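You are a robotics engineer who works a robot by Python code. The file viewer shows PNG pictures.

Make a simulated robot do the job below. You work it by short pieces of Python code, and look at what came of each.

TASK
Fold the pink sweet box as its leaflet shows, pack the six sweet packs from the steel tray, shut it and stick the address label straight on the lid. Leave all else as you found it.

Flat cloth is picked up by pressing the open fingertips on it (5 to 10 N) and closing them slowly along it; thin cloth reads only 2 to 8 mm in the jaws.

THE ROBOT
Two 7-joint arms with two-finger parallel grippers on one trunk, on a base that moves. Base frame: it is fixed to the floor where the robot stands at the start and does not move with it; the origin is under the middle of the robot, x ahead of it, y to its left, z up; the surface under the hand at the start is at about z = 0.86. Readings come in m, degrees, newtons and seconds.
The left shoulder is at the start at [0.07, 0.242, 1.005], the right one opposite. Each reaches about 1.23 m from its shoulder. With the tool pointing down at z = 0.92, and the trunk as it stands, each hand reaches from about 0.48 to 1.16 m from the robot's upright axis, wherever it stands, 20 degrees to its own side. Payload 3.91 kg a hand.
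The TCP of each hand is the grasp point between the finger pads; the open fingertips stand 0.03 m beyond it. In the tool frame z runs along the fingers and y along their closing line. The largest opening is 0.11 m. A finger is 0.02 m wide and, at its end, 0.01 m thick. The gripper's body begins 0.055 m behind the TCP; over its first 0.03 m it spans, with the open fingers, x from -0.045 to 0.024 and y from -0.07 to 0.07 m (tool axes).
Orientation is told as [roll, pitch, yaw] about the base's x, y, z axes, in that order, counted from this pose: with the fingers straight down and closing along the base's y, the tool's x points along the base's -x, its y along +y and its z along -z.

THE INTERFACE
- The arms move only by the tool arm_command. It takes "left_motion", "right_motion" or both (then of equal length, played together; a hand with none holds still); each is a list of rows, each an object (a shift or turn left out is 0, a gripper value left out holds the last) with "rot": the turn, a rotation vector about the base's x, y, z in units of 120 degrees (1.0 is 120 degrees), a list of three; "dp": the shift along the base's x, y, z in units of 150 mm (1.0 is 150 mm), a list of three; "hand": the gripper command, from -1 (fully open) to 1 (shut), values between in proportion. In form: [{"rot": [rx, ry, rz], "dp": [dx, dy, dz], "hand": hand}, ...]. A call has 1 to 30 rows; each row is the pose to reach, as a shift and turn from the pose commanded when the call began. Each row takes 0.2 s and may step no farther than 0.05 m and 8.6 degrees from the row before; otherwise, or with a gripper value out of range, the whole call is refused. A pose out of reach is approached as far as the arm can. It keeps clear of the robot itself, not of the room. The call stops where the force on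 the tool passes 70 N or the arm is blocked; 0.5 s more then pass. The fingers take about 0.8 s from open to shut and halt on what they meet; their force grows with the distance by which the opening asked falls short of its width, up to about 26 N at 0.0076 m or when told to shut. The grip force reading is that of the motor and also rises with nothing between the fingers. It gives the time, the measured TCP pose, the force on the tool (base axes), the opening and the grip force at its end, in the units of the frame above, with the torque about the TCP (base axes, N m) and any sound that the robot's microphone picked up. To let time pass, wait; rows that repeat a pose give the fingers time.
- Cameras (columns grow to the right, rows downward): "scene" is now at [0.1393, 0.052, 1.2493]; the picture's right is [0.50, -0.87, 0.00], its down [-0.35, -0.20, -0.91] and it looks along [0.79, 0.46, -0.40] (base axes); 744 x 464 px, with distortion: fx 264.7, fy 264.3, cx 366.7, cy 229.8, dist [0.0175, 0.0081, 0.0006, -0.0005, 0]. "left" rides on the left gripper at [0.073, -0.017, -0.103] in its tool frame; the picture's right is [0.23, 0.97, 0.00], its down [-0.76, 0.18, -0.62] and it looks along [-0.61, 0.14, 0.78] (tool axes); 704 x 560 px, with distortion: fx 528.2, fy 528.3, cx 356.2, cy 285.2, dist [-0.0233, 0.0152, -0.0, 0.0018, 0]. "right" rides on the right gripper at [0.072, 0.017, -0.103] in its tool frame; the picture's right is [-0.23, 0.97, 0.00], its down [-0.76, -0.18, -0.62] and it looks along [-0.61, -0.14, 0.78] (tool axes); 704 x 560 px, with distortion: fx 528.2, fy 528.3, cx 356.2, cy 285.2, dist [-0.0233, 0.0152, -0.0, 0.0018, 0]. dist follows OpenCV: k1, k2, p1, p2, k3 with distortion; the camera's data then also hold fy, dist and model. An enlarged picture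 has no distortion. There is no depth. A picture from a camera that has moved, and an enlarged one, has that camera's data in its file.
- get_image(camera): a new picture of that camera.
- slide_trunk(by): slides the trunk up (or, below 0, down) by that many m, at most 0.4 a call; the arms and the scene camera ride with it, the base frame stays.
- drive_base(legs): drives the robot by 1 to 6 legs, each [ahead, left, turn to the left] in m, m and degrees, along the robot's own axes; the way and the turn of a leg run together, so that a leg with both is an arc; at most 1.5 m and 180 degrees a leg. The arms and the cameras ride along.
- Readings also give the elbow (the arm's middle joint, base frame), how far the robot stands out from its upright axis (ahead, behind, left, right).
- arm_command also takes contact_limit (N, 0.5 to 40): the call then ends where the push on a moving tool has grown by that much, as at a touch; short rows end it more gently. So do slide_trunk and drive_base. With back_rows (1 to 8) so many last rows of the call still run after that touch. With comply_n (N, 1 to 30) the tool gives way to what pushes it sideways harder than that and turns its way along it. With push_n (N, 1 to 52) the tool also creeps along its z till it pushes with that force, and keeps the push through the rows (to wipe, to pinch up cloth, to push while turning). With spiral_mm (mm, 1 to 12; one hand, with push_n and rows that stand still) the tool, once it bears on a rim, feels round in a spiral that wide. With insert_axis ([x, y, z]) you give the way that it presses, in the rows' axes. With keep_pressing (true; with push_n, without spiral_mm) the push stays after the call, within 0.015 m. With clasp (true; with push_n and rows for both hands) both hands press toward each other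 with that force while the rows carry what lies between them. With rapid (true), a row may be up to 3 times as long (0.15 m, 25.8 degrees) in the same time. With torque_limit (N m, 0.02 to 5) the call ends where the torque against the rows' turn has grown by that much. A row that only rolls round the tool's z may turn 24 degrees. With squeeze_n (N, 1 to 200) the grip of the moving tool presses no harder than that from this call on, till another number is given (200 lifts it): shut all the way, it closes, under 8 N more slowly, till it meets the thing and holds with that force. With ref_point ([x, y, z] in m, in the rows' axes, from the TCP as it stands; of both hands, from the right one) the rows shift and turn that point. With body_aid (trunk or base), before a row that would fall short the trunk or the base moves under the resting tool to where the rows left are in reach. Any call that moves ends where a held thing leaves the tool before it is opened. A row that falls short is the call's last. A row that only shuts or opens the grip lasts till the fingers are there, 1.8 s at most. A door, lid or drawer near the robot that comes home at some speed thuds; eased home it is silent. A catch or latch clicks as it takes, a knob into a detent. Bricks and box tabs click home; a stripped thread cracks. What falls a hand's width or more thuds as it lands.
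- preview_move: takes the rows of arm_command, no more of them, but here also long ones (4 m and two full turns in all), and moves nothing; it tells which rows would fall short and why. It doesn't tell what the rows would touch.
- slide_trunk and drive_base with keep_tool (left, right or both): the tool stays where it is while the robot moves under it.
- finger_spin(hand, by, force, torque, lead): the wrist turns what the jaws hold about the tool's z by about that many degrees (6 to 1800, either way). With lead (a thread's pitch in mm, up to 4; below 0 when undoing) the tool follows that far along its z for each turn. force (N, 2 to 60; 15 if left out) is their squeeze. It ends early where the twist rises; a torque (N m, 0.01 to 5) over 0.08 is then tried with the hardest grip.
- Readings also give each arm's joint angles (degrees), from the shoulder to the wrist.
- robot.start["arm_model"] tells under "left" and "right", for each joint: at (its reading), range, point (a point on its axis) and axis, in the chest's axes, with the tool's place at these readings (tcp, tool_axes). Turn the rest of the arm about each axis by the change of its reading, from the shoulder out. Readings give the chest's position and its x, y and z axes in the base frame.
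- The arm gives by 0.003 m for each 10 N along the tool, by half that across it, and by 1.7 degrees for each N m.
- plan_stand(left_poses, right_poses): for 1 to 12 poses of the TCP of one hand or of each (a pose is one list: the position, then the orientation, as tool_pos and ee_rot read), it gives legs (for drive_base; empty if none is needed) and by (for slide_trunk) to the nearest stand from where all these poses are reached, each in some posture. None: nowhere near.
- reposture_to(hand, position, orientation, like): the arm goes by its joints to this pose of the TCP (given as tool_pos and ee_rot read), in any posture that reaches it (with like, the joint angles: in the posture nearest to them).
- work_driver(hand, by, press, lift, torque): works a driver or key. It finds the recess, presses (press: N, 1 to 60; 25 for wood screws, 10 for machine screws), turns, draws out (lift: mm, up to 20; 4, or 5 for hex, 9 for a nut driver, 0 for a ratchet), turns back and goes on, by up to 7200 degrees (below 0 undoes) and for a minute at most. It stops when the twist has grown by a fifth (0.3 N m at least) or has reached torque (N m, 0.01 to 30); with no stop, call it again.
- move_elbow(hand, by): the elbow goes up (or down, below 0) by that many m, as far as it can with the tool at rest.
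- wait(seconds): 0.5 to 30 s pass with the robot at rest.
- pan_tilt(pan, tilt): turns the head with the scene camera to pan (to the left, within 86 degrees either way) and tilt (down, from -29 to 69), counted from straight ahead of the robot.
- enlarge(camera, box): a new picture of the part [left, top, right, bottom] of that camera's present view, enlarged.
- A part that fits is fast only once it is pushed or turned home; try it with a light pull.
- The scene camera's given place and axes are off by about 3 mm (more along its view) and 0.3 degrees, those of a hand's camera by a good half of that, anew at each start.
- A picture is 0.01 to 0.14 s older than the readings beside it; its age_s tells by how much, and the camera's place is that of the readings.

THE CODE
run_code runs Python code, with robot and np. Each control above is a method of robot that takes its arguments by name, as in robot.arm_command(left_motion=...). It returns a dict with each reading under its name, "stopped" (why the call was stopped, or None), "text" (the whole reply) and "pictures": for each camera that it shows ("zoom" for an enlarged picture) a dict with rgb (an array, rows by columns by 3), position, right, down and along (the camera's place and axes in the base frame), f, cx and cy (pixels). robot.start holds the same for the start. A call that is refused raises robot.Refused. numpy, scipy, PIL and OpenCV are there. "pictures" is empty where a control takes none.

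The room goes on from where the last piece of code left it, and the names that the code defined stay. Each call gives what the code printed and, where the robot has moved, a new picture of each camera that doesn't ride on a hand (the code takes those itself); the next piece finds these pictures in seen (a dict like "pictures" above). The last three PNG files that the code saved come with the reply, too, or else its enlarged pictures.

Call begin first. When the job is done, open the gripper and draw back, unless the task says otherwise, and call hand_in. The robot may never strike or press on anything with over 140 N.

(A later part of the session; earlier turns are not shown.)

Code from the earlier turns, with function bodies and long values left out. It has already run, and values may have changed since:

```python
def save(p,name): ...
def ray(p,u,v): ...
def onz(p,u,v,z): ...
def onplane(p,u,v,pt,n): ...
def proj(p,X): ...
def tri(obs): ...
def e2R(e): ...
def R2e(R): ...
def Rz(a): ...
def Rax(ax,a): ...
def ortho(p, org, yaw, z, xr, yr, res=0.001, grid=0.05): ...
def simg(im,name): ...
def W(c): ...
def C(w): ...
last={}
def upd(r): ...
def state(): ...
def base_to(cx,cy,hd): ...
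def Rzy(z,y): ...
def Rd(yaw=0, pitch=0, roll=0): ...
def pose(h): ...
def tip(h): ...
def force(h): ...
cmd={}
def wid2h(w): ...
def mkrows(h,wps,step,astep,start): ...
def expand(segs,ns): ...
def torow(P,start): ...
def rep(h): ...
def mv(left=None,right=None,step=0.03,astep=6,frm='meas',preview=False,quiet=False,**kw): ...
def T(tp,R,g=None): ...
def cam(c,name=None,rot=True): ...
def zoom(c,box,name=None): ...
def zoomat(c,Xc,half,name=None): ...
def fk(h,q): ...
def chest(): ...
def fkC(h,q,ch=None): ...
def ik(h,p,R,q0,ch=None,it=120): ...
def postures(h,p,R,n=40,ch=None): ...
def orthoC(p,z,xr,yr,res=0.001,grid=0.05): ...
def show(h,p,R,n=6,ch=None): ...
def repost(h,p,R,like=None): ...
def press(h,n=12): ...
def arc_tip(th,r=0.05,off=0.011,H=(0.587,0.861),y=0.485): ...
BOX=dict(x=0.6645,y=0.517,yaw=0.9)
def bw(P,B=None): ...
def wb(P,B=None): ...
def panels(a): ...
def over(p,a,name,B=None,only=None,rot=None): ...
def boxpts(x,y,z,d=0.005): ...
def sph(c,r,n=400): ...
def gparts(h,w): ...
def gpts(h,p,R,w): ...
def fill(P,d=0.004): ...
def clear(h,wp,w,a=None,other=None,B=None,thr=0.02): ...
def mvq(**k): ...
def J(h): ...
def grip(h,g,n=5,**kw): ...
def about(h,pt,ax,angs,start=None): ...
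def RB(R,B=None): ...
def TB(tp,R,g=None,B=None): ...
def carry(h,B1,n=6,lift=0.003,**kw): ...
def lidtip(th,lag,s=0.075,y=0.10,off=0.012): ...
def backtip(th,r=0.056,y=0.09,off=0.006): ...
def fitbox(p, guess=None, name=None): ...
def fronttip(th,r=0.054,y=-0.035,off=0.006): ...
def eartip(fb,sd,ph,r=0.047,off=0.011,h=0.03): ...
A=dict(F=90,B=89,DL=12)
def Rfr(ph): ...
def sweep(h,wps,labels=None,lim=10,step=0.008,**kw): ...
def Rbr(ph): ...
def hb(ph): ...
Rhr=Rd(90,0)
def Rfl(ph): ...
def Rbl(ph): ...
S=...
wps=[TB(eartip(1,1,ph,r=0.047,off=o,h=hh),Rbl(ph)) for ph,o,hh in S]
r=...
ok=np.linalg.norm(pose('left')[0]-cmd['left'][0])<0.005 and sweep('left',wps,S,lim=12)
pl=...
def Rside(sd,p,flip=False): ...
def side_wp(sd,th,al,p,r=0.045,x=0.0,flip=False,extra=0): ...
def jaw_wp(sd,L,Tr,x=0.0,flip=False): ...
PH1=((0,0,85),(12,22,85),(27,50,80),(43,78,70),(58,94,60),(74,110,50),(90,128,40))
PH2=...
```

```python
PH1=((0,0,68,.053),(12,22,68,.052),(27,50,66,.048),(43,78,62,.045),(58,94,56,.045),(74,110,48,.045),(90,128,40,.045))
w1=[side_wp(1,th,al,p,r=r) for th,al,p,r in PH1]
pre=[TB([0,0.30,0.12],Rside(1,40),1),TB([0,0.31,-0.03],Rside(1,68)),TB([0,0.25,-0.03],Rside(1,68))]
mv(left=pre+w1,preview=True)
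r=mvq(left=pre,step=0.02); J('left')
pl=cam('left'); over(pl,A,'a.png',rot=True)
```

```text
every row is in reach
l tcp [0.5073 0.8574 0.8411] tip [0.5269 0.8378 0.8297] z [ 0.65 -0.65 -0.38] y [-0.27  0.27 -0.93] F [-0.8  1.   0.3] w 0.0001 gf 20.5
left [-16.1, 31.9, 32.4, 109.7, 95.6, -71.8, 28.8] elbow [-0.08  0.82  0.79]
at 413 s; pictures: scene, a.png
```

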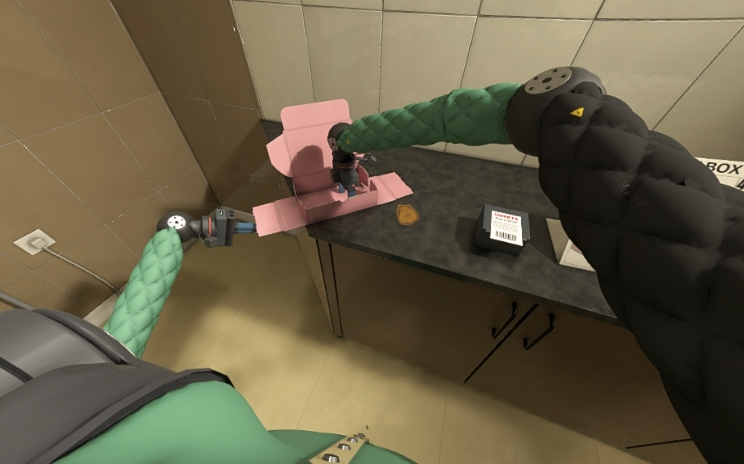

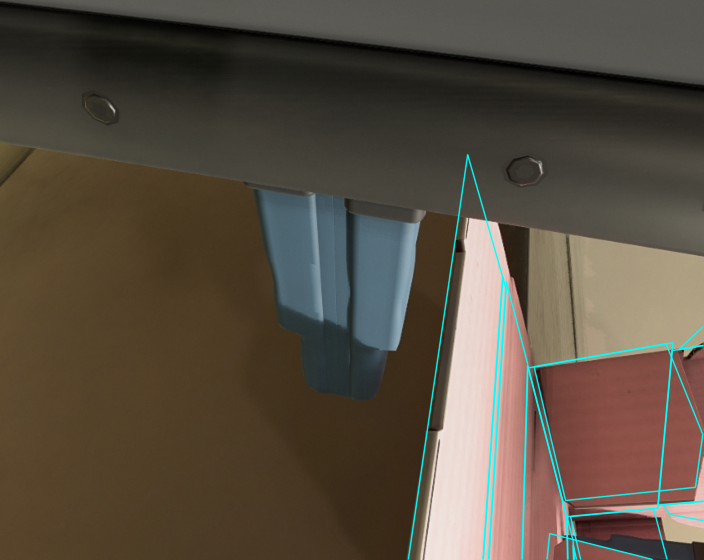

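```python
ok=sweep('left',w1[:4],PH1[:4],lim=10,step=0.01); J('left')
pl=cam('left'); over(pl,dict(A,SL=43,ML=17,IL=17),'a.png',rot=True)
if ok:
    ok=sweep('left',w1[4:],PH1[4:],lim=10,step=0.01); J('left')
    pl=cam('left'); over(pl,dict(A,SL=90,ML=19,IL=19),'b.png',rot=True)
    zoomat('scene',bw([0.0,0.06,0.06]),70,'c.png')
```

```text
(0, 0, 68, 0.053) [ 0.0017  0.2484 -0.0094] F [ 0.9 -0.3 -1. ] w 0.0001
(12, 22, 68, 0.052) [0.0002 0.2455 0.026 ] F [-0.5  0.  -2.1] w 0.0001
(27, 50, 66, 0.048) [-0.0001  0.2251  0.0649] F [ 0.8 -0.4 -2. ] w 0.0001
(43, 78, 62, 0.045) [0.0006 0.1914 0.0975] F [-0.3  1.5  0.4] w 0.0001
left [-9.6, 42.1, 28.3, 118.2, 90.3, -71.5, 49.5] elbow [-0.02  0.9   0.84]
(58, 94, 56, 0.045) [-0.0007  0.1611  0.1121] F [0.2 2.3 0.9] w 0.0001
(74, 110, 48, 0.045) [0.001  0.1266 0.1173] F [1.1 0.9 0.7] w 0.0001
(90, 128, 40, 0.045) [-0.0007  0.0942  0.1117] F [ 1.   3.5 -0.2] w 0.0001
left [10.3, 55.0, 2.8, 118.1, 76.9, -79.8, 70.4] elbow [0.1  0.97 0.93]
at 427 s; pictures: scene, a.png, b.png, c.png
```

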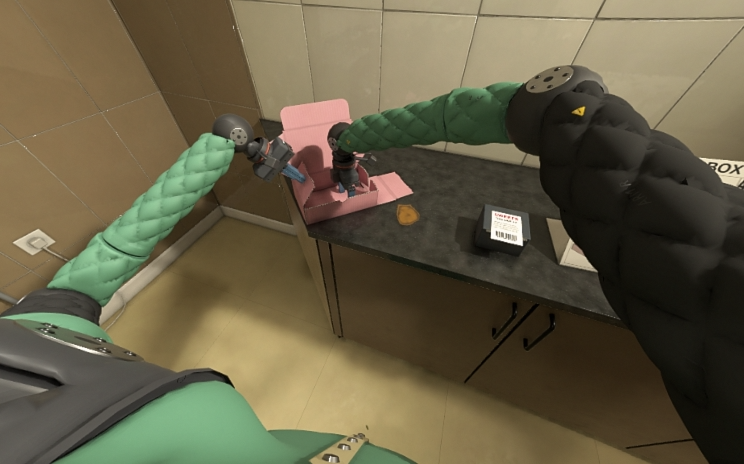

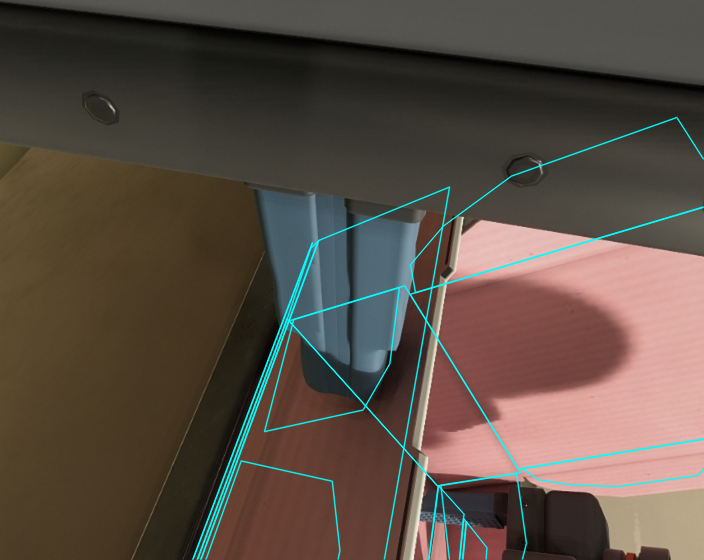

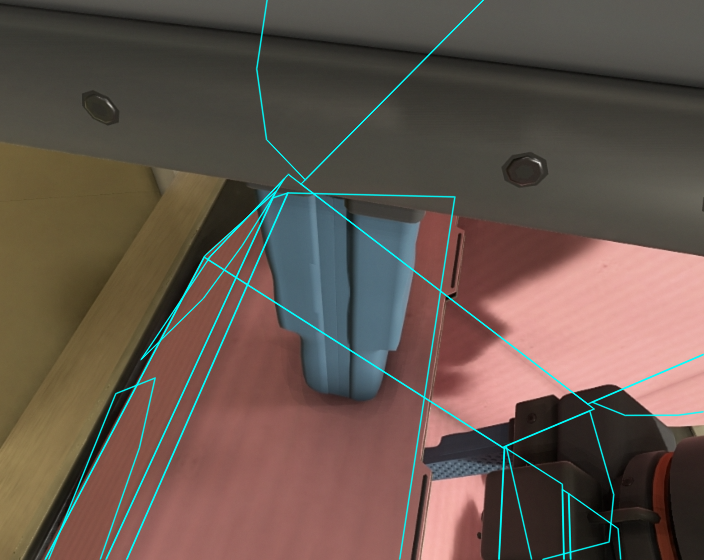

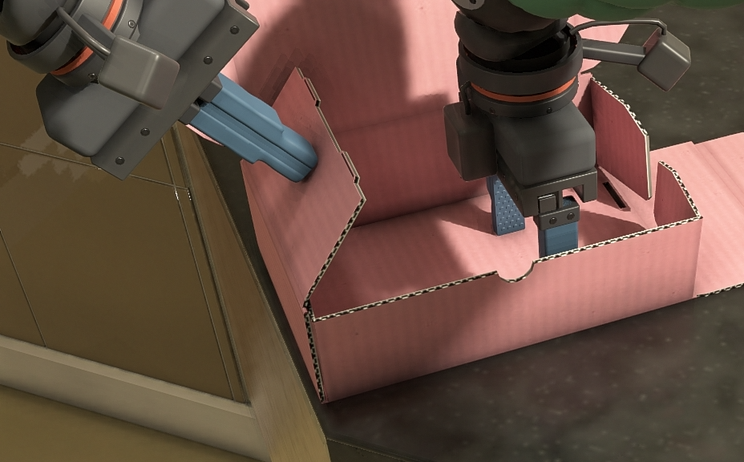

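```python
def Lw(L,w,p): return (L,(L[0]+w*np.cos(np.radians(p)),L[1]-w*np.sin(np.radians(p))))
OP=(Lw((0.092,0.112),0.02,39),Lw((0.091,0.111),0.04,37),Lw((0.089,0.109),0.062,35),Lw((0.081,0.102),0.068,32))
ok=sweep('left',[jaw_wp(1,*a) for a in OP+PH2[:2]],lim=14,step=0.006)
pl=cam('left'); over(pl,dict(A,SL=90,ML=55,IL=35),'a.png',rot=True)
zoomat('scene',bw([0.0,0.06,0.06]),70,'b.png'); J('left')
```

```text
0 [-0.0004  0.0994  0.1068] F [-0.1  1.9  0.4] w 0.0197
1 [-0.0007  0.1061  0.0983] F [0.2 0.2 2.5] w 0.0403
2 [-0.0017  0.1142  0.0918] F [-0.3 -0.5  3.3] w 0.0623
3 [0.0022 0.1099 0.0851] F [-0.7  0.5  2.6] w 0.0687
4 [0.0005 0.1046 0.0758] F [-0.2  1.1  1.8] w 0.0696
5 [-0.0011  0.0988  0.0604] F [1.  0.9 2.4] w 0.0631
left [16.7, 57.1, -8.6, 115.7, 71.4, -88.6, 73.4] elbow [0.13 0.97 0.96]
at 433 s; pictures: scene, a.png, b.png
```

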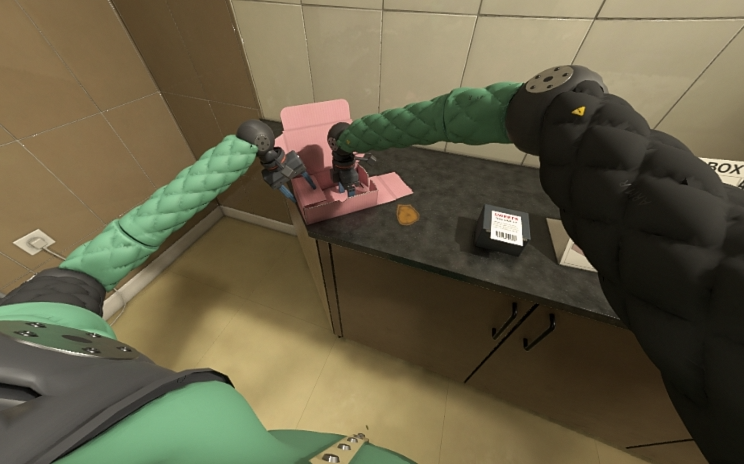

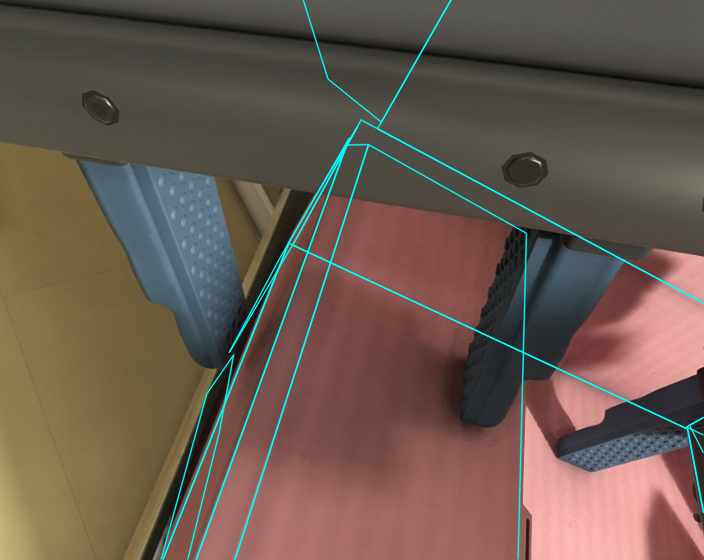

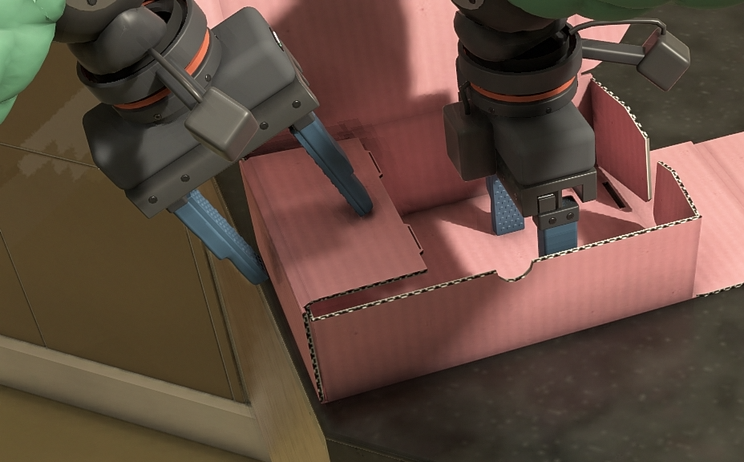

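```python
ok=sweep('left',[jaw_wp(1,*a) for a in PH2[2:5]],lim=14,step=0.005)
pl=cam('left'); over(pl,dict(A,SL=90,ML=90,IL=60),'a.png',rot=True)
zoomat('scene',bw([0.0,0.06,0.06]),70,'b.png'); J('left'); rep('left')
```

```text
0 [0.0001 0.0973 0.0467] F [-0.6 -0.6  2.8] w 0.0575
1 [0.0003 0.1014 0.0368] F [-0.  -3.   2.1] w 0.047
2 [-0.0005  0.1069  0.0287] F [-0.7 -2.2  0.8] w 0.0347
left [26.7, 57.3, -21.9, 112.4, 66.6, -101.7, 76.9] elbow [0.18 0.98 0.97]
l tcp [0.6276 0.7398 0.9195] tip [0.6299 0.7374 0.8897] z [ 0.08 -0.08 -0.99] y [-0.7   0.7  -0.11] F [ 1.1 -2.   0.8] w 0.0347 gf 2.0
at 436 s; pictures: scene, a.png, b.png
```

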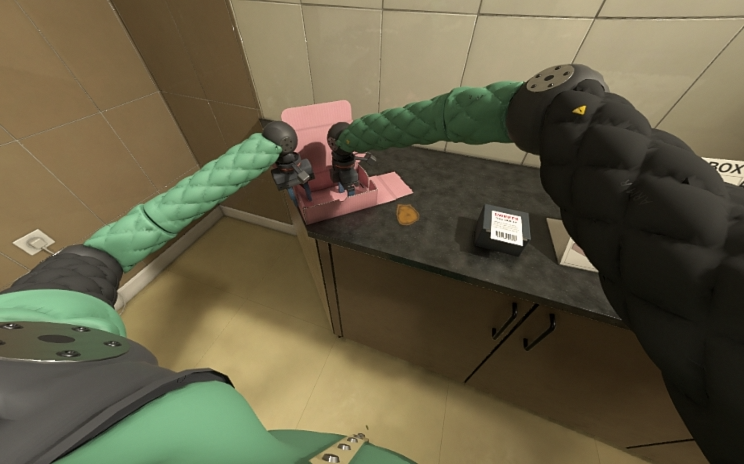

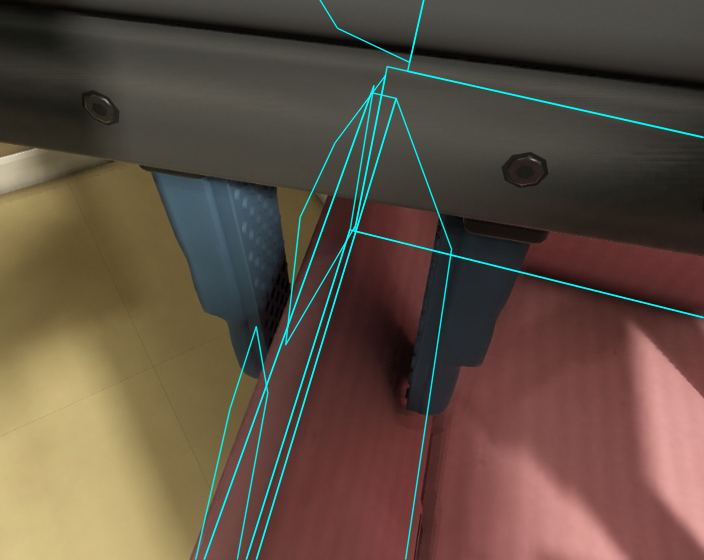

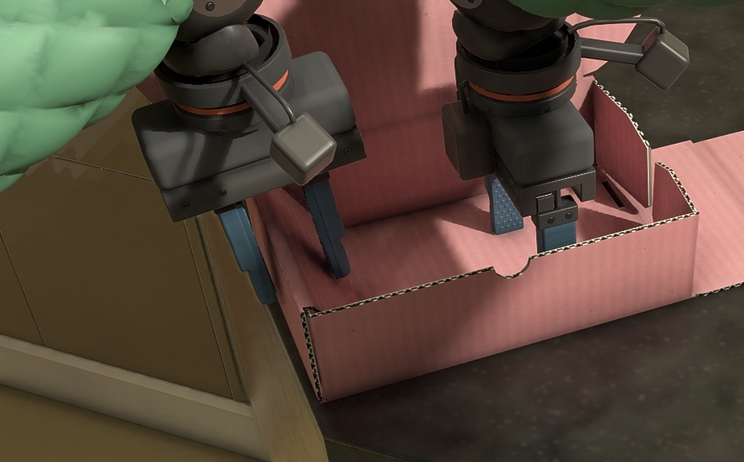

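```python
ok=sweep('left',[jaw_wp(1,(0.099,0.024),(0.1245,0.023)),jaw_wp(1,(0.106,0.021),(0.1245,0.021)),jaw_wp(1,(0.111,0.020),(0.124,0.020))],lim=20,step=0.004); rep('left')
r=grip('left',1,4); print([l for l in r['text'].split('\n') if not l.startswith(('left_','right_'))])
pl=cam('left'); over(pl,dict(A,SL=90,ML=90,IL=90),'a.png',rot=True)
zoomat('scene',bw([0.0,0.06,0.06]),70,'b.png'); 
```

```text
0 [0.0007 0.1096 0.0254] F [-2.7 -5.7  5.6] w 0.0246
STOPPED stopped in row 2 (left hand): the force on the tool changed by as much as was asked; the commanded pose now lies on the row's line, as far along as the tool got
1 [0.0021 0.1108 0.0281] F [-0.5 -6.8  2.3] w 0.0222
l tcp [0.6284 0.7425 0.9191] tip [0.629  0.7419 0.8891] z [ 0.02 -0.02 -1.  ] y [-0.71  0.7  -0.03] F [ 4.4 -5.2  2.3] w 0.0222 gf 12.5
l tcp [0.6282 0.7428 0.9192] tip [0.6289 0.7422 0.8892] z [ 0.02 -0.02 -1.  ] y [-0.71  0.71 -0.03] F [ 0.1 -3.7  4.4] w 0.0212 gf 24.0
['clock: 438.9', "left joints allow a turn about the tool's z of: [250.0, -100.0]", 'trunk travel left (down, up): [-0.679, 0.261]', 'robot x, y, heading: [-0.1109, 0.2595, 13.8]', 'stands out: [0.837, 0.27, 0.804, 0.319]', 'chest position: [-0.107, 0.2697, 1.2323]', 'chest axes: [[0.9711, 0.2388, -0.0074], [-0.2388, 0.9711, -0.0045], [0.0061, 0.0062, 1.0]]', 'head pan, tilt: [20.1, 45.1]']
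at 439 s; pictures: scene, a.png, b.png
```

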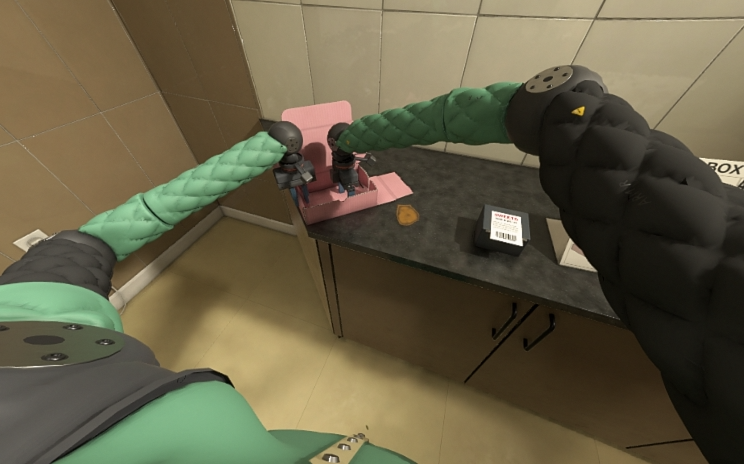

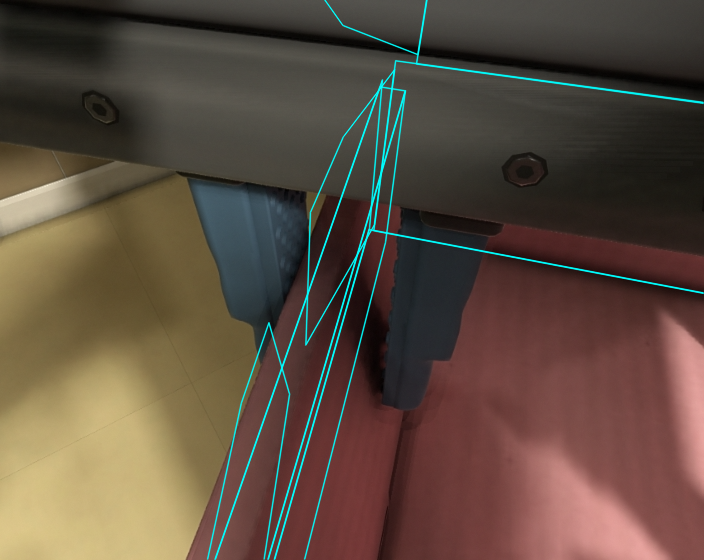

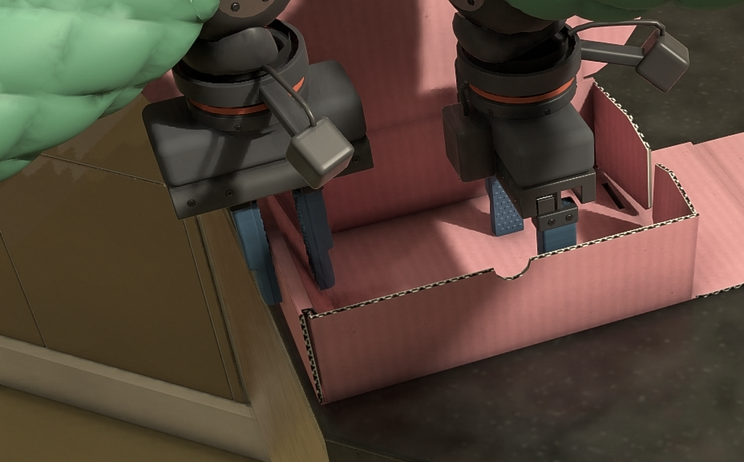

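```python
p=zoom('left',[210,0,420,260],'a.png')
p=zoomat('scene',bw([0.0,0.10,0.03]),30,'b.png')
pr=cam('right','c.png')
```

```text
at 439 s; pictures: a.png, b.png, c.png
```

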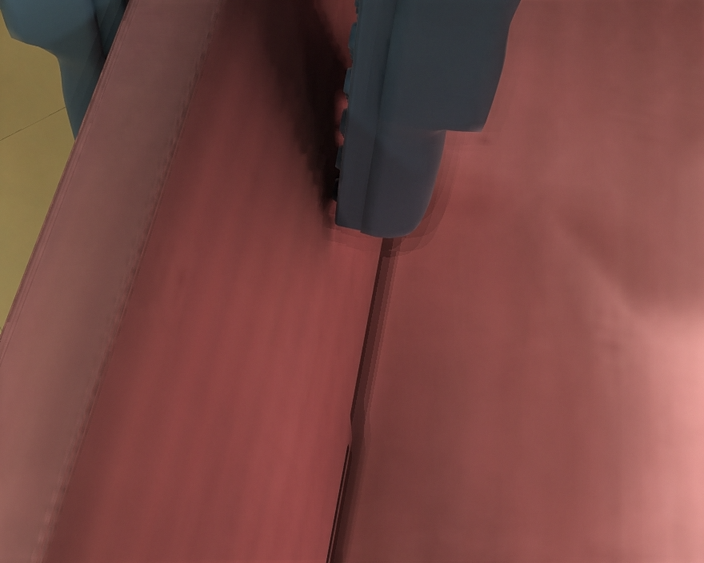

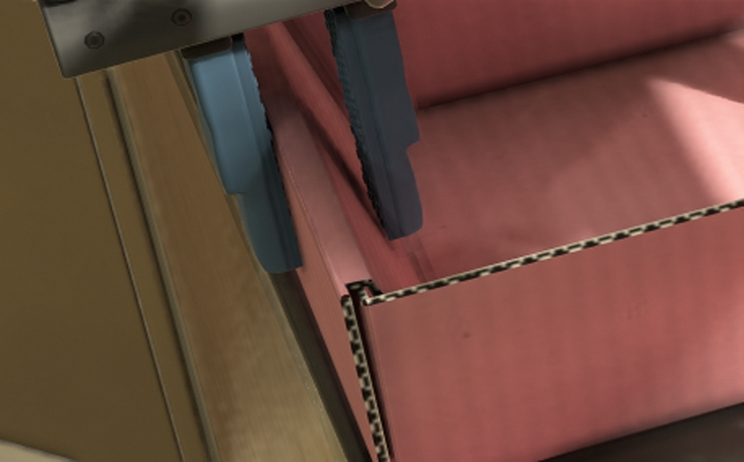

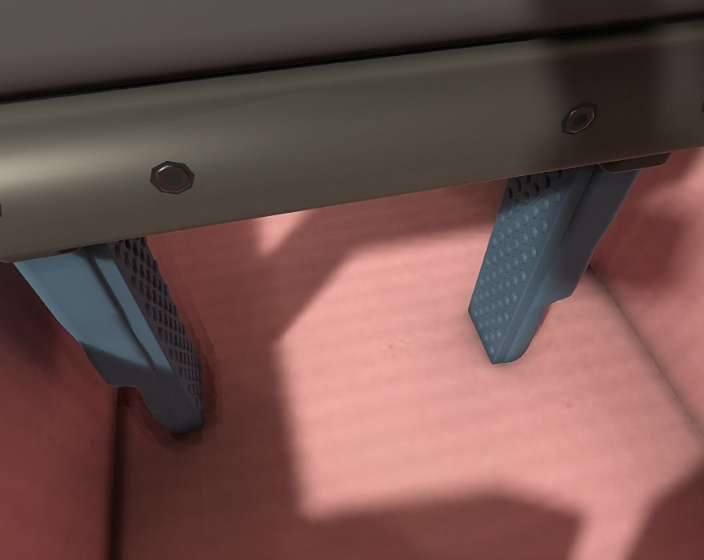

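```python
press('right',30)
ok=sweep('left',[jaw_wp(1,(0.087,0.028),(0.126,0.028)),jaw_wp(1,(0.084,0.008),(0.126,0.008)),jaw_wp(1,(0.093,0.007),(0.125,0.007)),jaw_wp(1,(0.099,0.007),(0.1245,0.007))],lim=20,step=0.005); rep('left')
pl=cam('left'); over(pl,dict(A,SL=90,ML=90,IL=77),'a.png',rot=True,only=['SL','ML','IL','base'])
if ok:
    ok=sweep('left',[jaw_wp(1,(0.104,0.0075),(0.1245,0.0075)),jaw_wp(1,(0.108,0.008),(0.1245,0.008))],lim=20,step=0.003); rep('left')
pl=cam('left'); over(pl,dict(A,SL=90,ML=90,IL=90),'b.png',rot=True,only=['SL','ML','IL','base'])
```

```text
None
r tcp [0.7234 0.6291 0.8942] tip [0.7234 0.6291 0.8642] z [ 0.  0. -1.] y [-0.71 -0.7   0.  ] F [ 0.6  0.9 28.8] w 0.0798 gf 0.0
0 [-0.0015  0.1081  0.0249] F [-0.3 -1.2 -0.1] w 0.0397
1 [-0.0005  0.1027  0.0084] F [-0.4 -1.3 -0.6] w 0.0419
2 [0.0003 0.1087 0.0049] F [ 0.  -4.6  0.1] w 0.0331
3 [0.0005 0.1108 0.0072] F [ 0.3 -9.9 -1.1] w 0.0279
l tcp [0.6277 0.7411 0.8982] tip [0.6278 0.7409 0.8682] z [ 0.   -0.01 -1.  ] y [-0.7   0.71 -0.01] F [ 7.2 -6.8 -1.1] w 0.0279 gf 4.4
0 [-0.0006  0.1133  0.0094] F [ 1.2 -9.9  0.8] w 0.0228
1 [0.0004 0.1152 0.0088] F [ -0.8 -11.5   4.6] w 0.0185
l tcp [0.6245 0.7441 0.8998] tip [0.6246 0.7439 0.8698] z [ 0.   -0.01 -1.  ] y [-0.7   0.71 -0.01] F [ 7.6 -8.7  4.6] w 0.0185 gf 5.9
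at 446 s; pictures: scene, a.png, b.png
```

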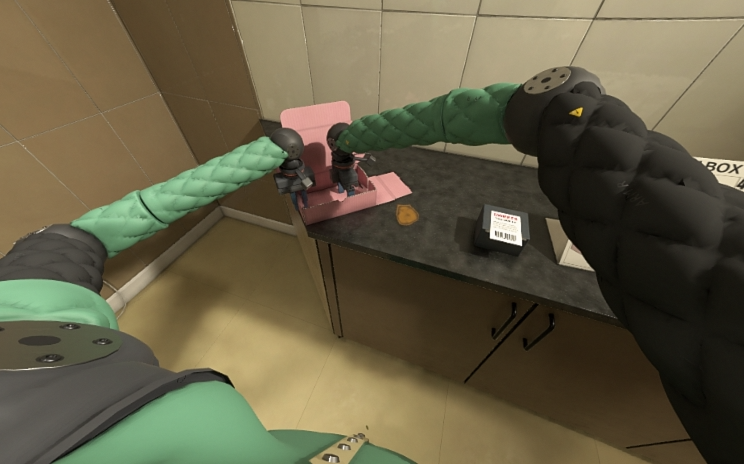

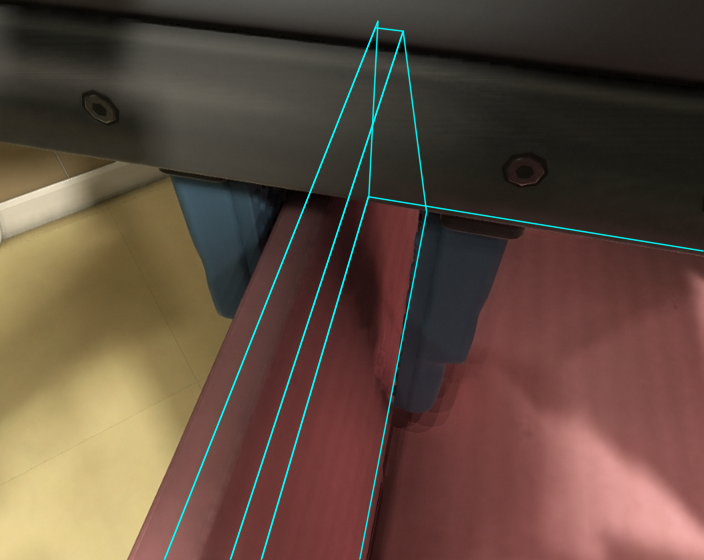

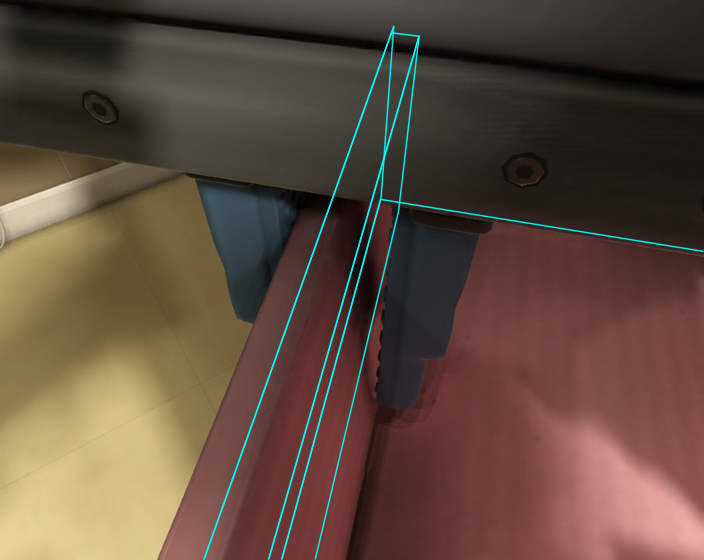

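```python
ok=sweep('left',[jaw_wp(1,(0.1115,0.0085),(0.1245,0.0085)),jaw_wp(1,(0.1145,0.009),(0.1240,0.009))],lim=20,step=0.003); rep('left')
def sounds(r): print([l for l in r['text'].split('\n') if not l.startswith(('left','right','clock','trunk','robot x','stands','chest','head'))])
r=grip('left',1,4); sounds(r)
pl=cam('left'); over(pl,dict(A,SL=90,ML=90,IL=90),'b.png',rot=True,only=['SL','ML','IL','base'])
```

```text
>> ['stops so far: 1, the hardest at 114 N']
STOPPED stopped in row 1 (right hand): the force on the tool passed its limit at 114 N (the readings are from after the stop); the commanded pose is now the measured one
0 [0.0027 0.1171 0.0088] F [ 0.8  0.5 -0.1] w 0.0153
l tcp [0.6248 0.7471 0.8998] tip [0.6249 0.7468 0.8698] z [ 0.   -0.01 -1.  ] y [-0.7   0.71 -0.01] F [ 0.2  0.9 -0.1] w 0.0153 gf 7.4
l tcp [0.6241 0.7451 0.8995] tip [0.624  0.7451 0.8695] z [-0. -0. -1.] y [-0.7   0.71  0.  ] F [-1.7  0.7  2.4] w 0.0085 gf 26.1
['stops so far: 1, the hardest at 114 N']
at 448 s; hardest force stop 114 N; pictures: scene, b.png
```

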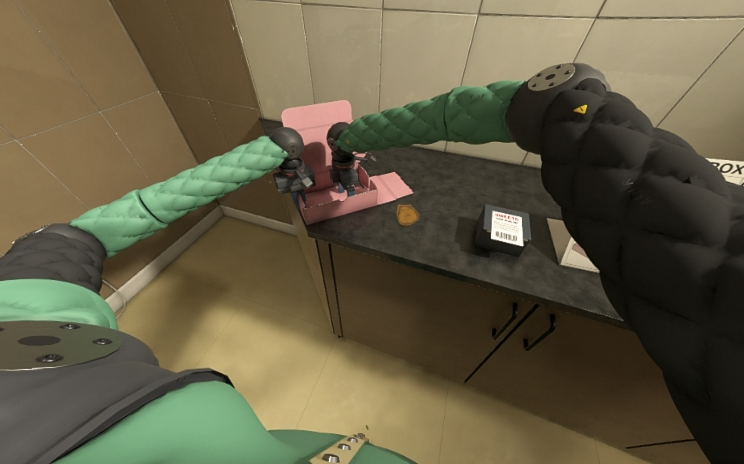

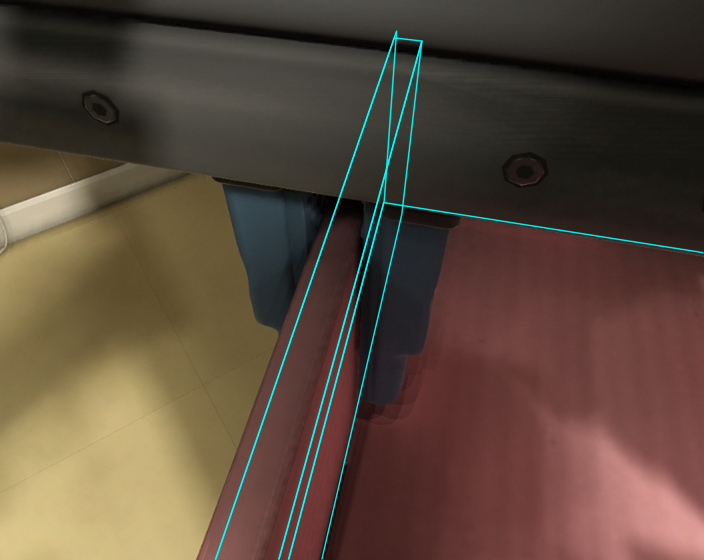

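```python
rep('right'); print(wb(tip('right')))
p,R=pose('right'); mvq(right=[(p+[0,0,0.012],R)],step=0.006)
r=grip('left',1,3); sounds(r)
r=grip('left',wid2h(0.03),5); sounds(r)
pl=cam('left'); over(pl,dict(A,SL=90,ML=90,IL=90),'a.png',rot=True,only=['SL','ML','IL','base'])
zoomat('scene',bw([0.0,0.06,0.06]),70,'b.png'); 
```

```text
r tcp [0.7212 0.6303 0.8937] tip [0.7212 0.6303 0.8637] z [-0.  0. -1.] y [-0.71 -0.71  0.  ] F [0.  0.  2.7] w 0.0799 gf 0.1
[-0.0116 -0.0334  0.0027]
  >> ['stops so far: 1, the hardest at 114 N']
r tcp [0.7226 0.6295 0.9055] tip [0.7225 0.6295 0.8755] z [-0.  0. -1.] y [-0.71 -0.71  0.  ] F [ 0.8 -0.7  0.3] w 0.0799 gf 0.0
l tcp [0.6242 0.7451 0.8995] tip [0.6241 0.7451 0.8695] z [-0. -0. -1.] y [-0.7   0.71  0.  ] F [-1.7 -0.3  1.2] w 0.0085 gf 25.6
['stops so far: 1, the hardest at 114 N']
l tcp [0.6237 0.745  0.8997] tip [0.6236 0.7449 0.8697] z [-0. -0. -1.] y [-0.7   0.71  0.  ] F [ 0.6  0.6 -0.5] w 0.0297 gf 0.0
['stops so far: 1, the hardest at 114 N']
at 451 s; pictures: scene, a.png, b.png
```

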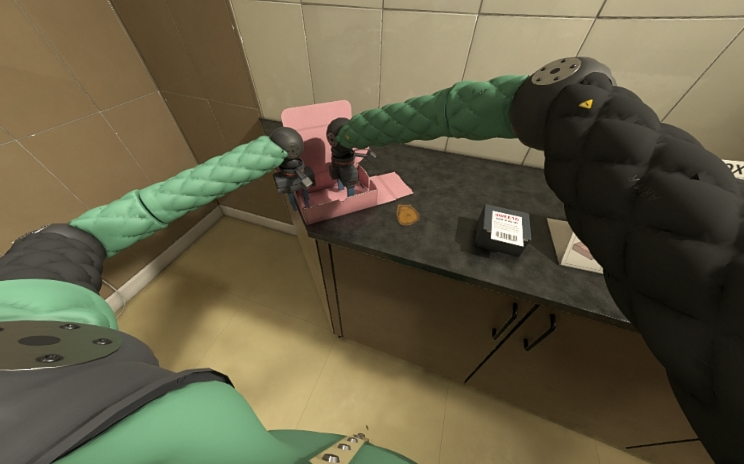

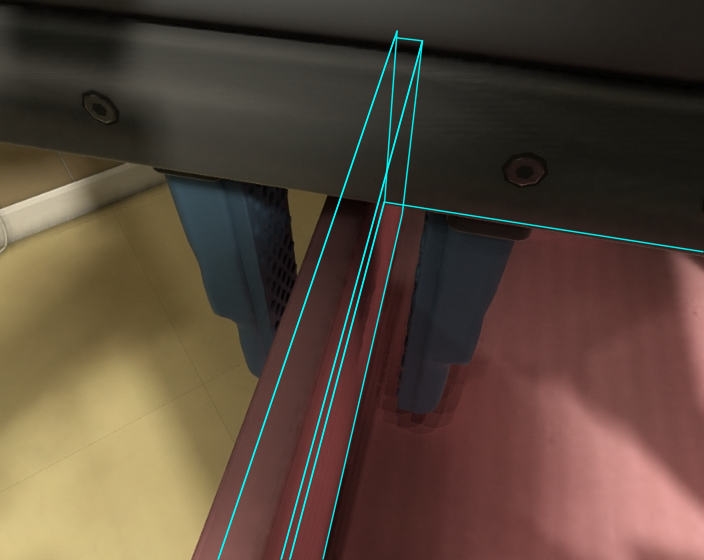

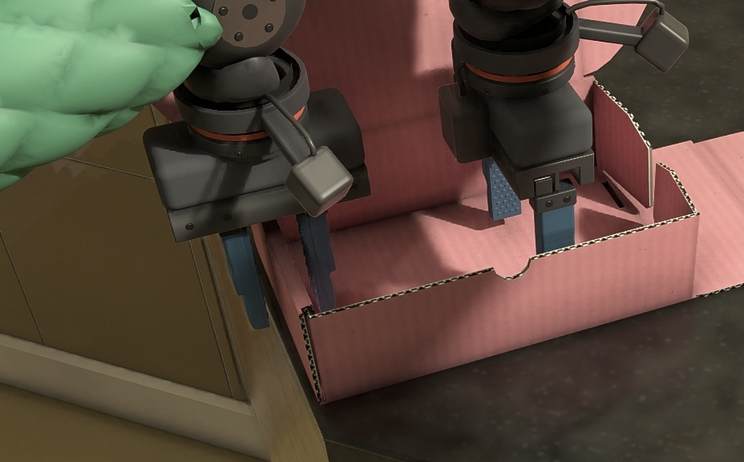

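```python
mvq(right=[TB([-0.012,-0.035,0.10],Rhr,-1),TB([-0.02,0.0,0.085],Rd(90,8))],step=0.02)
pr=cam('right','a.png')
zoomat('right',bw([0.04,0.114,0.0]),70,'b.png')
zoomat('right',bw([-0.04,0.114,0.0]),70,'c.png');
```

```text
>> ['stops so far: 1, the hardest at 114 N']
r tcp [0.6945 0.644  0.9759] tip [0.6916 0.6469 0.9462] z [-0.1   0.1  -0.99] y [-0.71 -0.71 -0.  ] F [ 0.1 -0.   0.9] w 0.1097 gf 0.0
at 453 s; pictures: scene, a.png, b.png, c.png
```

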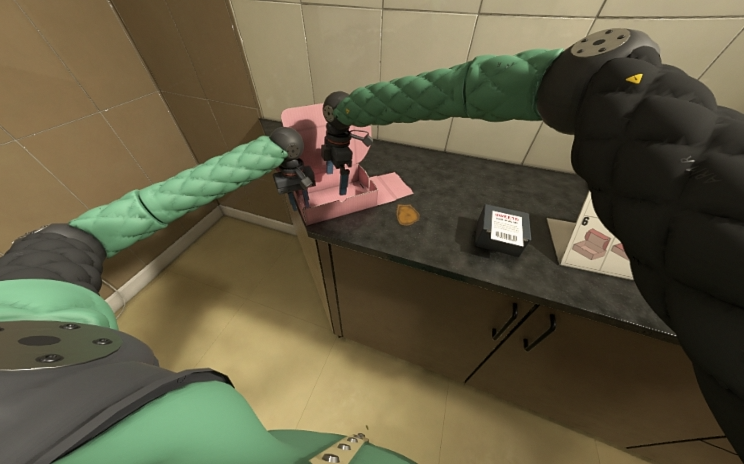

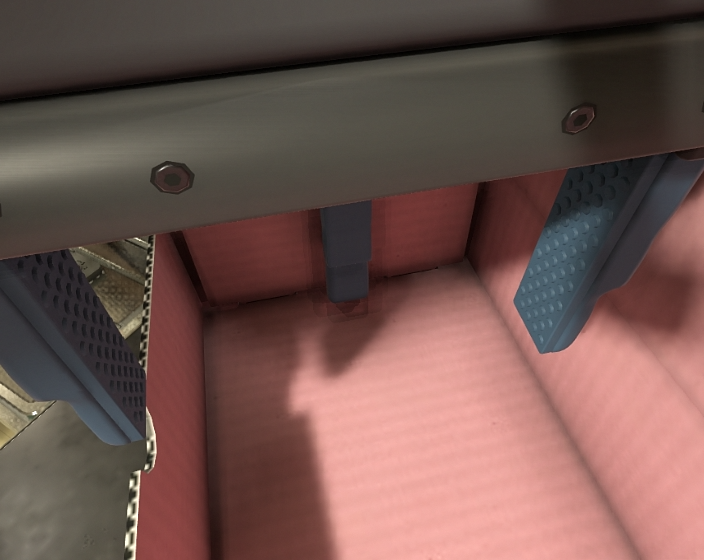

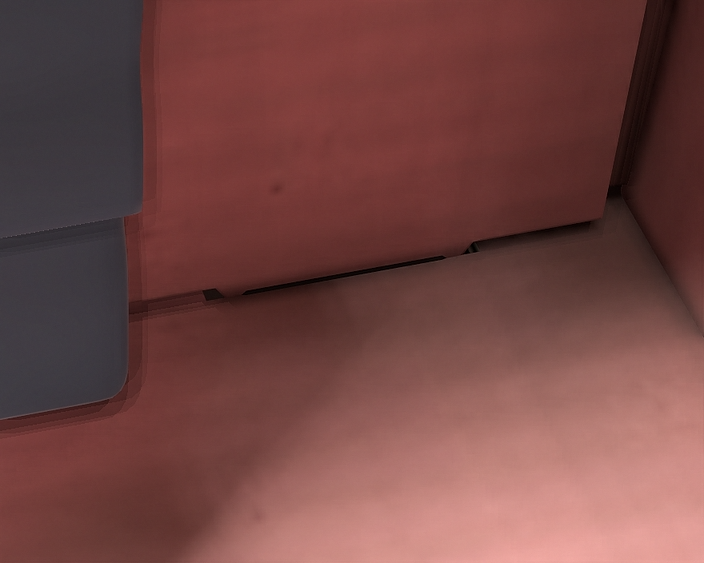

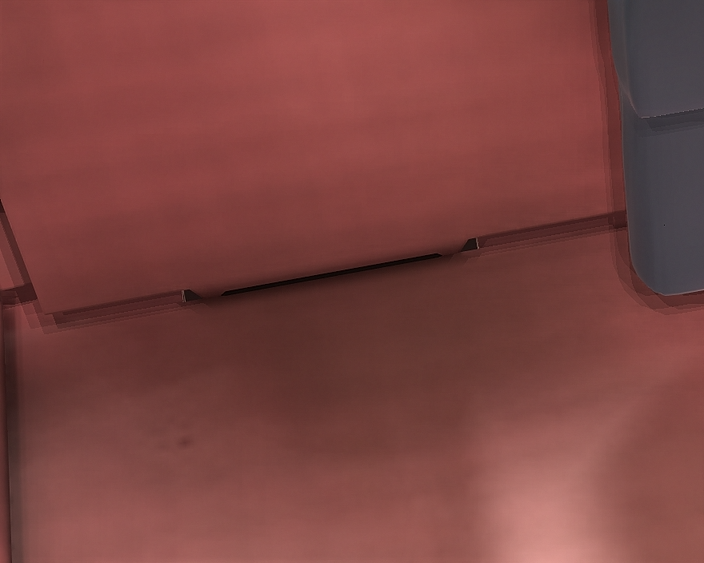

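```python
_mvq=mvq
def mvq(**k):
    import io,contextlib
    b=io.StringIO()
    with contextlib.redirect_stdout(b): r=mv(**k)
    for l in b.getvalue().split('\n'):
        if l.startswith('  >>'):
            items=[s for s in eval(l[5:]) if 'allow a turn' not in s and not s.startswith('stopped in row') and s!='stops so far: 1, the hardest at 114 N']
            if items: print('  >>',items)
        elif l: print(l)
    return r
A.update(F=89,B=88,FL=90,BL=90,SL=90,ML=90,IL=90,FR=80,BR=80)
mvq(right=[TB([-0.08,-0.06,0.17],Rd(90,5)),([0.58,0.28,1.15],Rd(90,10)),([0.46,0.16,1.16],Rd(50,20))]); J('right')
mvq(left=[jaw_wp(1,(0.104,0.015),(0.133,0.015))],step=0.004)
grip('left',1)
carry('left',dict(x=0.648,y=0.55,yaw=-30),n=8,lift=0.004); J('left')
pl=cam('left'); over(pl,A,'a.png',rot=True)
p=zoomat('scene',bw([0.0,0.0,0.06]),100); over(p,A,'b.png',rot=False)
```

```text
>> ['right hand out of reach, approached as far as the arm can: row 20 (row 20: joint 3, 7 at its end (1 is at the shoulder); short by 0.025 m and 7.0 degrees)']
SHORT ['right'] [array([ 0.055,  0.051, -0.003])]
r tcp [0.5148 0.2115 1.1566] tip [0.5179 0.2189 1.1277] z [ 0.11  0.25 -0.96] y [-0.92  0.38 -0.  ] F [ 0.3  0.2 -0.3] w 0.1097 gf 0.1
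right [152.7, 24.8, -146.7, 132.1, -48.0, 31.8, 173.3] elbow [ 0.28 -0.17  1.66]
l tcp [0.6219 0.7468 0.9059] tip [0.6221 0.7468 0.8759] z [ 0.01  0.   -1.  ] y [-0.71  0.7  -0.01] F [0.4 0.2 0.6] w 0.0297 gf 0.0
l tcp [0.6215 0.746  0.9055] tip [0.6216 0.746  0.8755] z [ 0. -0. -1.] y [-0.71  0.7  -0.  ] F [-0.5 -0.2  0. ] w 0.0092 gf 25.8
l tcp [0.7065 0.6533 0.9064] tip [0.7067 0.6531 0.8764] z [ 0.01 -0.01 -1.  ] y [ 0.5   0.87 -0.  ] F [-0.  -0.1 -0.7] w 0.0091 gf 26.4
left [47.2, 51.3, -46.0, 103.3, 66.6, -102.0, 8.8] elbow [0.3  0.93 1.01]
at 469 s; pictures: scene, a.png, b.png
```

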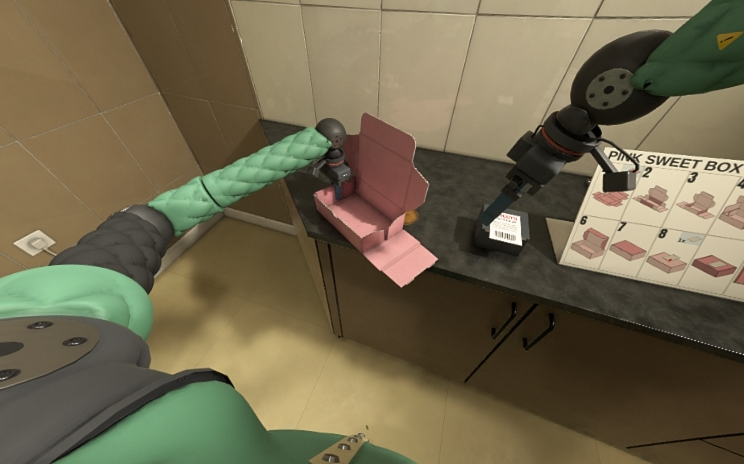

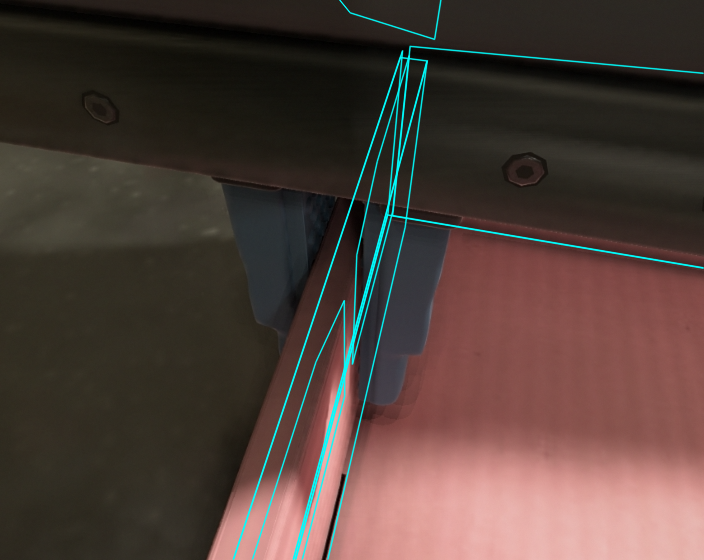

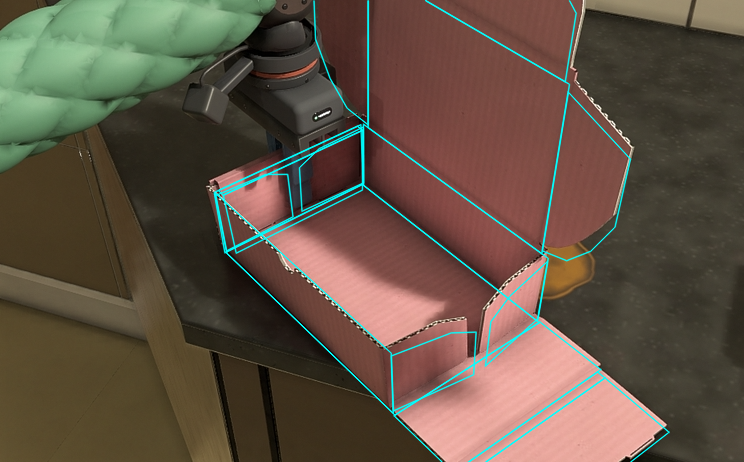

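```python
wp=TB([0.0,-0.42,0.25],Rside(-1,30)); print(wp[0]); 
for w in (wp,side_wp(-1,0,0,68),jaw_wp(-1,(0.11,0.01),(0.124,0.01))):
    print(ik('right',w[0],w[1],[85,15,-100,115,50,-65,130]))
q,ok=ik('right',wp[0],wp[1],[85,15,-100,115,50,-65,130])
```

```text
[0.4305 0.1733 1.137 ]
(array([ 98.5171,  59.6916, -87.3492, 142.    ,  85.7127, -65.7231, 121.1216]), False)
(array([ 55.2011,  46.513 , -91.9799, 129.0493,   0.7029, -29.5533, 149.478 ]), True)
(array([  86.9507,   12.5488, -102.0249,  102.0054,   84.2942,  -78.3809,  120.88  ]), True)
at 469 s; pictures: none, as the robot has not moved
```

```python
wp=([0.50,0.17,1.17],RB(Rside(-1,12)))
q,ok=ik('right',np.array(wp[0]),wp[1],[85,25,-90,125,80,-80,125]); print(q,ok)
repost('right',wp[0],wp[1],q)
mvq(right=[TB([-0.03,-0.16,0.16],Rd(10,-12),-1)]); J('right')
pr=cam('right'); over(pr,A,'a.png',rot=True)
B1=fitbox(pr)
```

```text
[ 95.7521  50.2008 -79.5107 133.2796  97.9184 -87.4467 114.6112] True
None [93.9, 50.5, -76.9, 134.0, 97.8, -88.9, 115.0] [ 0.39 -0.35  1.27]
r tcp [0.4992 0.1697 1.1695] tip [0.5022 0.1751 1.1401] z [ 0.1   0.18 -0.98] y [0.49 0.85 0.2 ] F [ 0.9 -0.6 -0.7] w 0.1097 gf 0.0
r tcp [0.5488 0.4246 1.0519] tip [0.5431 0.4268 1.0225] z [-0.19  0.07 -0.98] y [0.35 0.94 0.  ] F [ 0.  -0.4  0.7] w 0.1097 gf 0.1
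right [87.0, 18.5, -86.0, 109.5, 98.5, -89.2, 111.8] elbow [ 0.55 -0.09  1.22]
[([-0.04, -0.114], 39, np.float64(-8.0), np.float64(4.0)), ([-0.04, 0.114], 0, np.float64(-12.0), np.float64(-12.0)), ([0.04, -0.114], 92, np.float64(-0.5), np.float64(1.5)), ([0.04, 0.114], 0, np.float64(-12.0), np.float64(-12.0))]
{'x': 0.648, 'y': 0.55, 'yaw': -30}
at 476 s; pictures: scene, a.png
```

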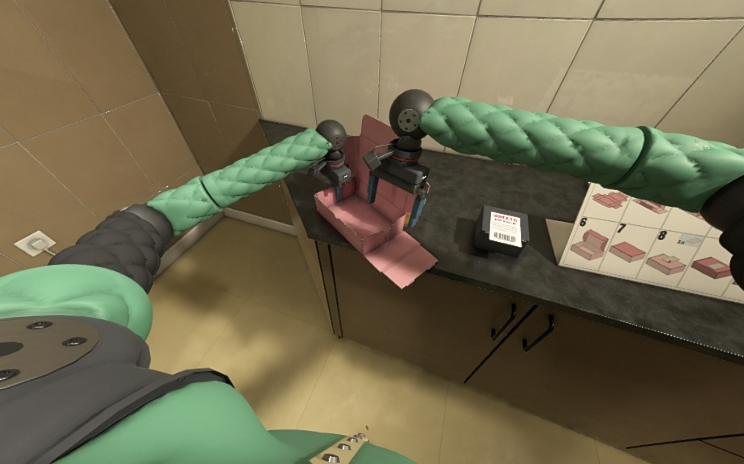

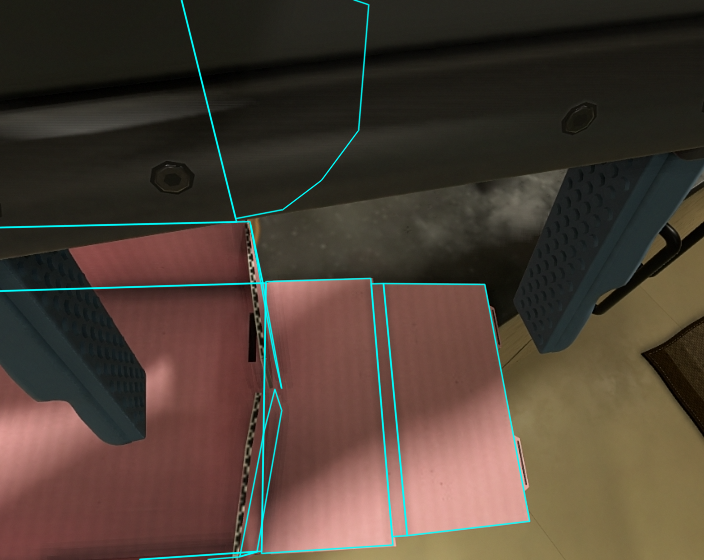

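```python
c=bw([0,0.001,0]); BOX.update(x=float(c[0]),y=float(c[1])); A.update(FR=87,BR=87)
w1=[side_wp(-1,th,al,p,r=r) for th,al,p,r in PH1]
pre=[TB([-0.02,-0.27,0.14],Rside(-1,20),1),TB([0,-0.31,0.08],Rside(-1,45),1),TB([0,-0.31,-0.03],Rside(-1,68)),TB([0,-0.251,-0.03],Rside(-1,68))]
for w in pre: print(clear('right',w,0,A,True))
mv(right=pre+w1+[jaw_wp(-1,*a) for a in OP+PH2],preview=True)
r=mvq(right=pre[:3],step=0.02); J('right')
r=mvq(right=pre[3:],step=0.01,contact_limit=6); J('right')
pr=cam('right'); over(pr,A,'a.png',rot=True)
```

```text
{}
{}
{}
{'fing-IR': 7}
every row is in reach
r tcp [0.4781 0.2561 0.8428] tip [0.4921 0.2801 0.8315] z [ 0.46  0.8  -0.38] y [0.18 0.33 0.93] F [-0.7  0.1  0.1] w 0.0001 gf 20.2
right [38.8, 54.0, -79.0, 132.5, 6.3, -25.2, 134.4] elbow [ 0.25 -0.37  0.97]
r tcp [0.5124 0.3123 0.8417] tip [0.5263 0.3364 0.8305] z [ 0.46  0.8  -0.37] y [0.19 0.32 0.93] F [ 0.3  0.1 -0.3] w 0.0001 gf 21.2
right [42.0, 46.7, -79.9, 128.2, 8.3, -28.3, 134.2] elbow [ 0.3  -0.33  0.95]
at 484 s; pictures: scene, a.png
```

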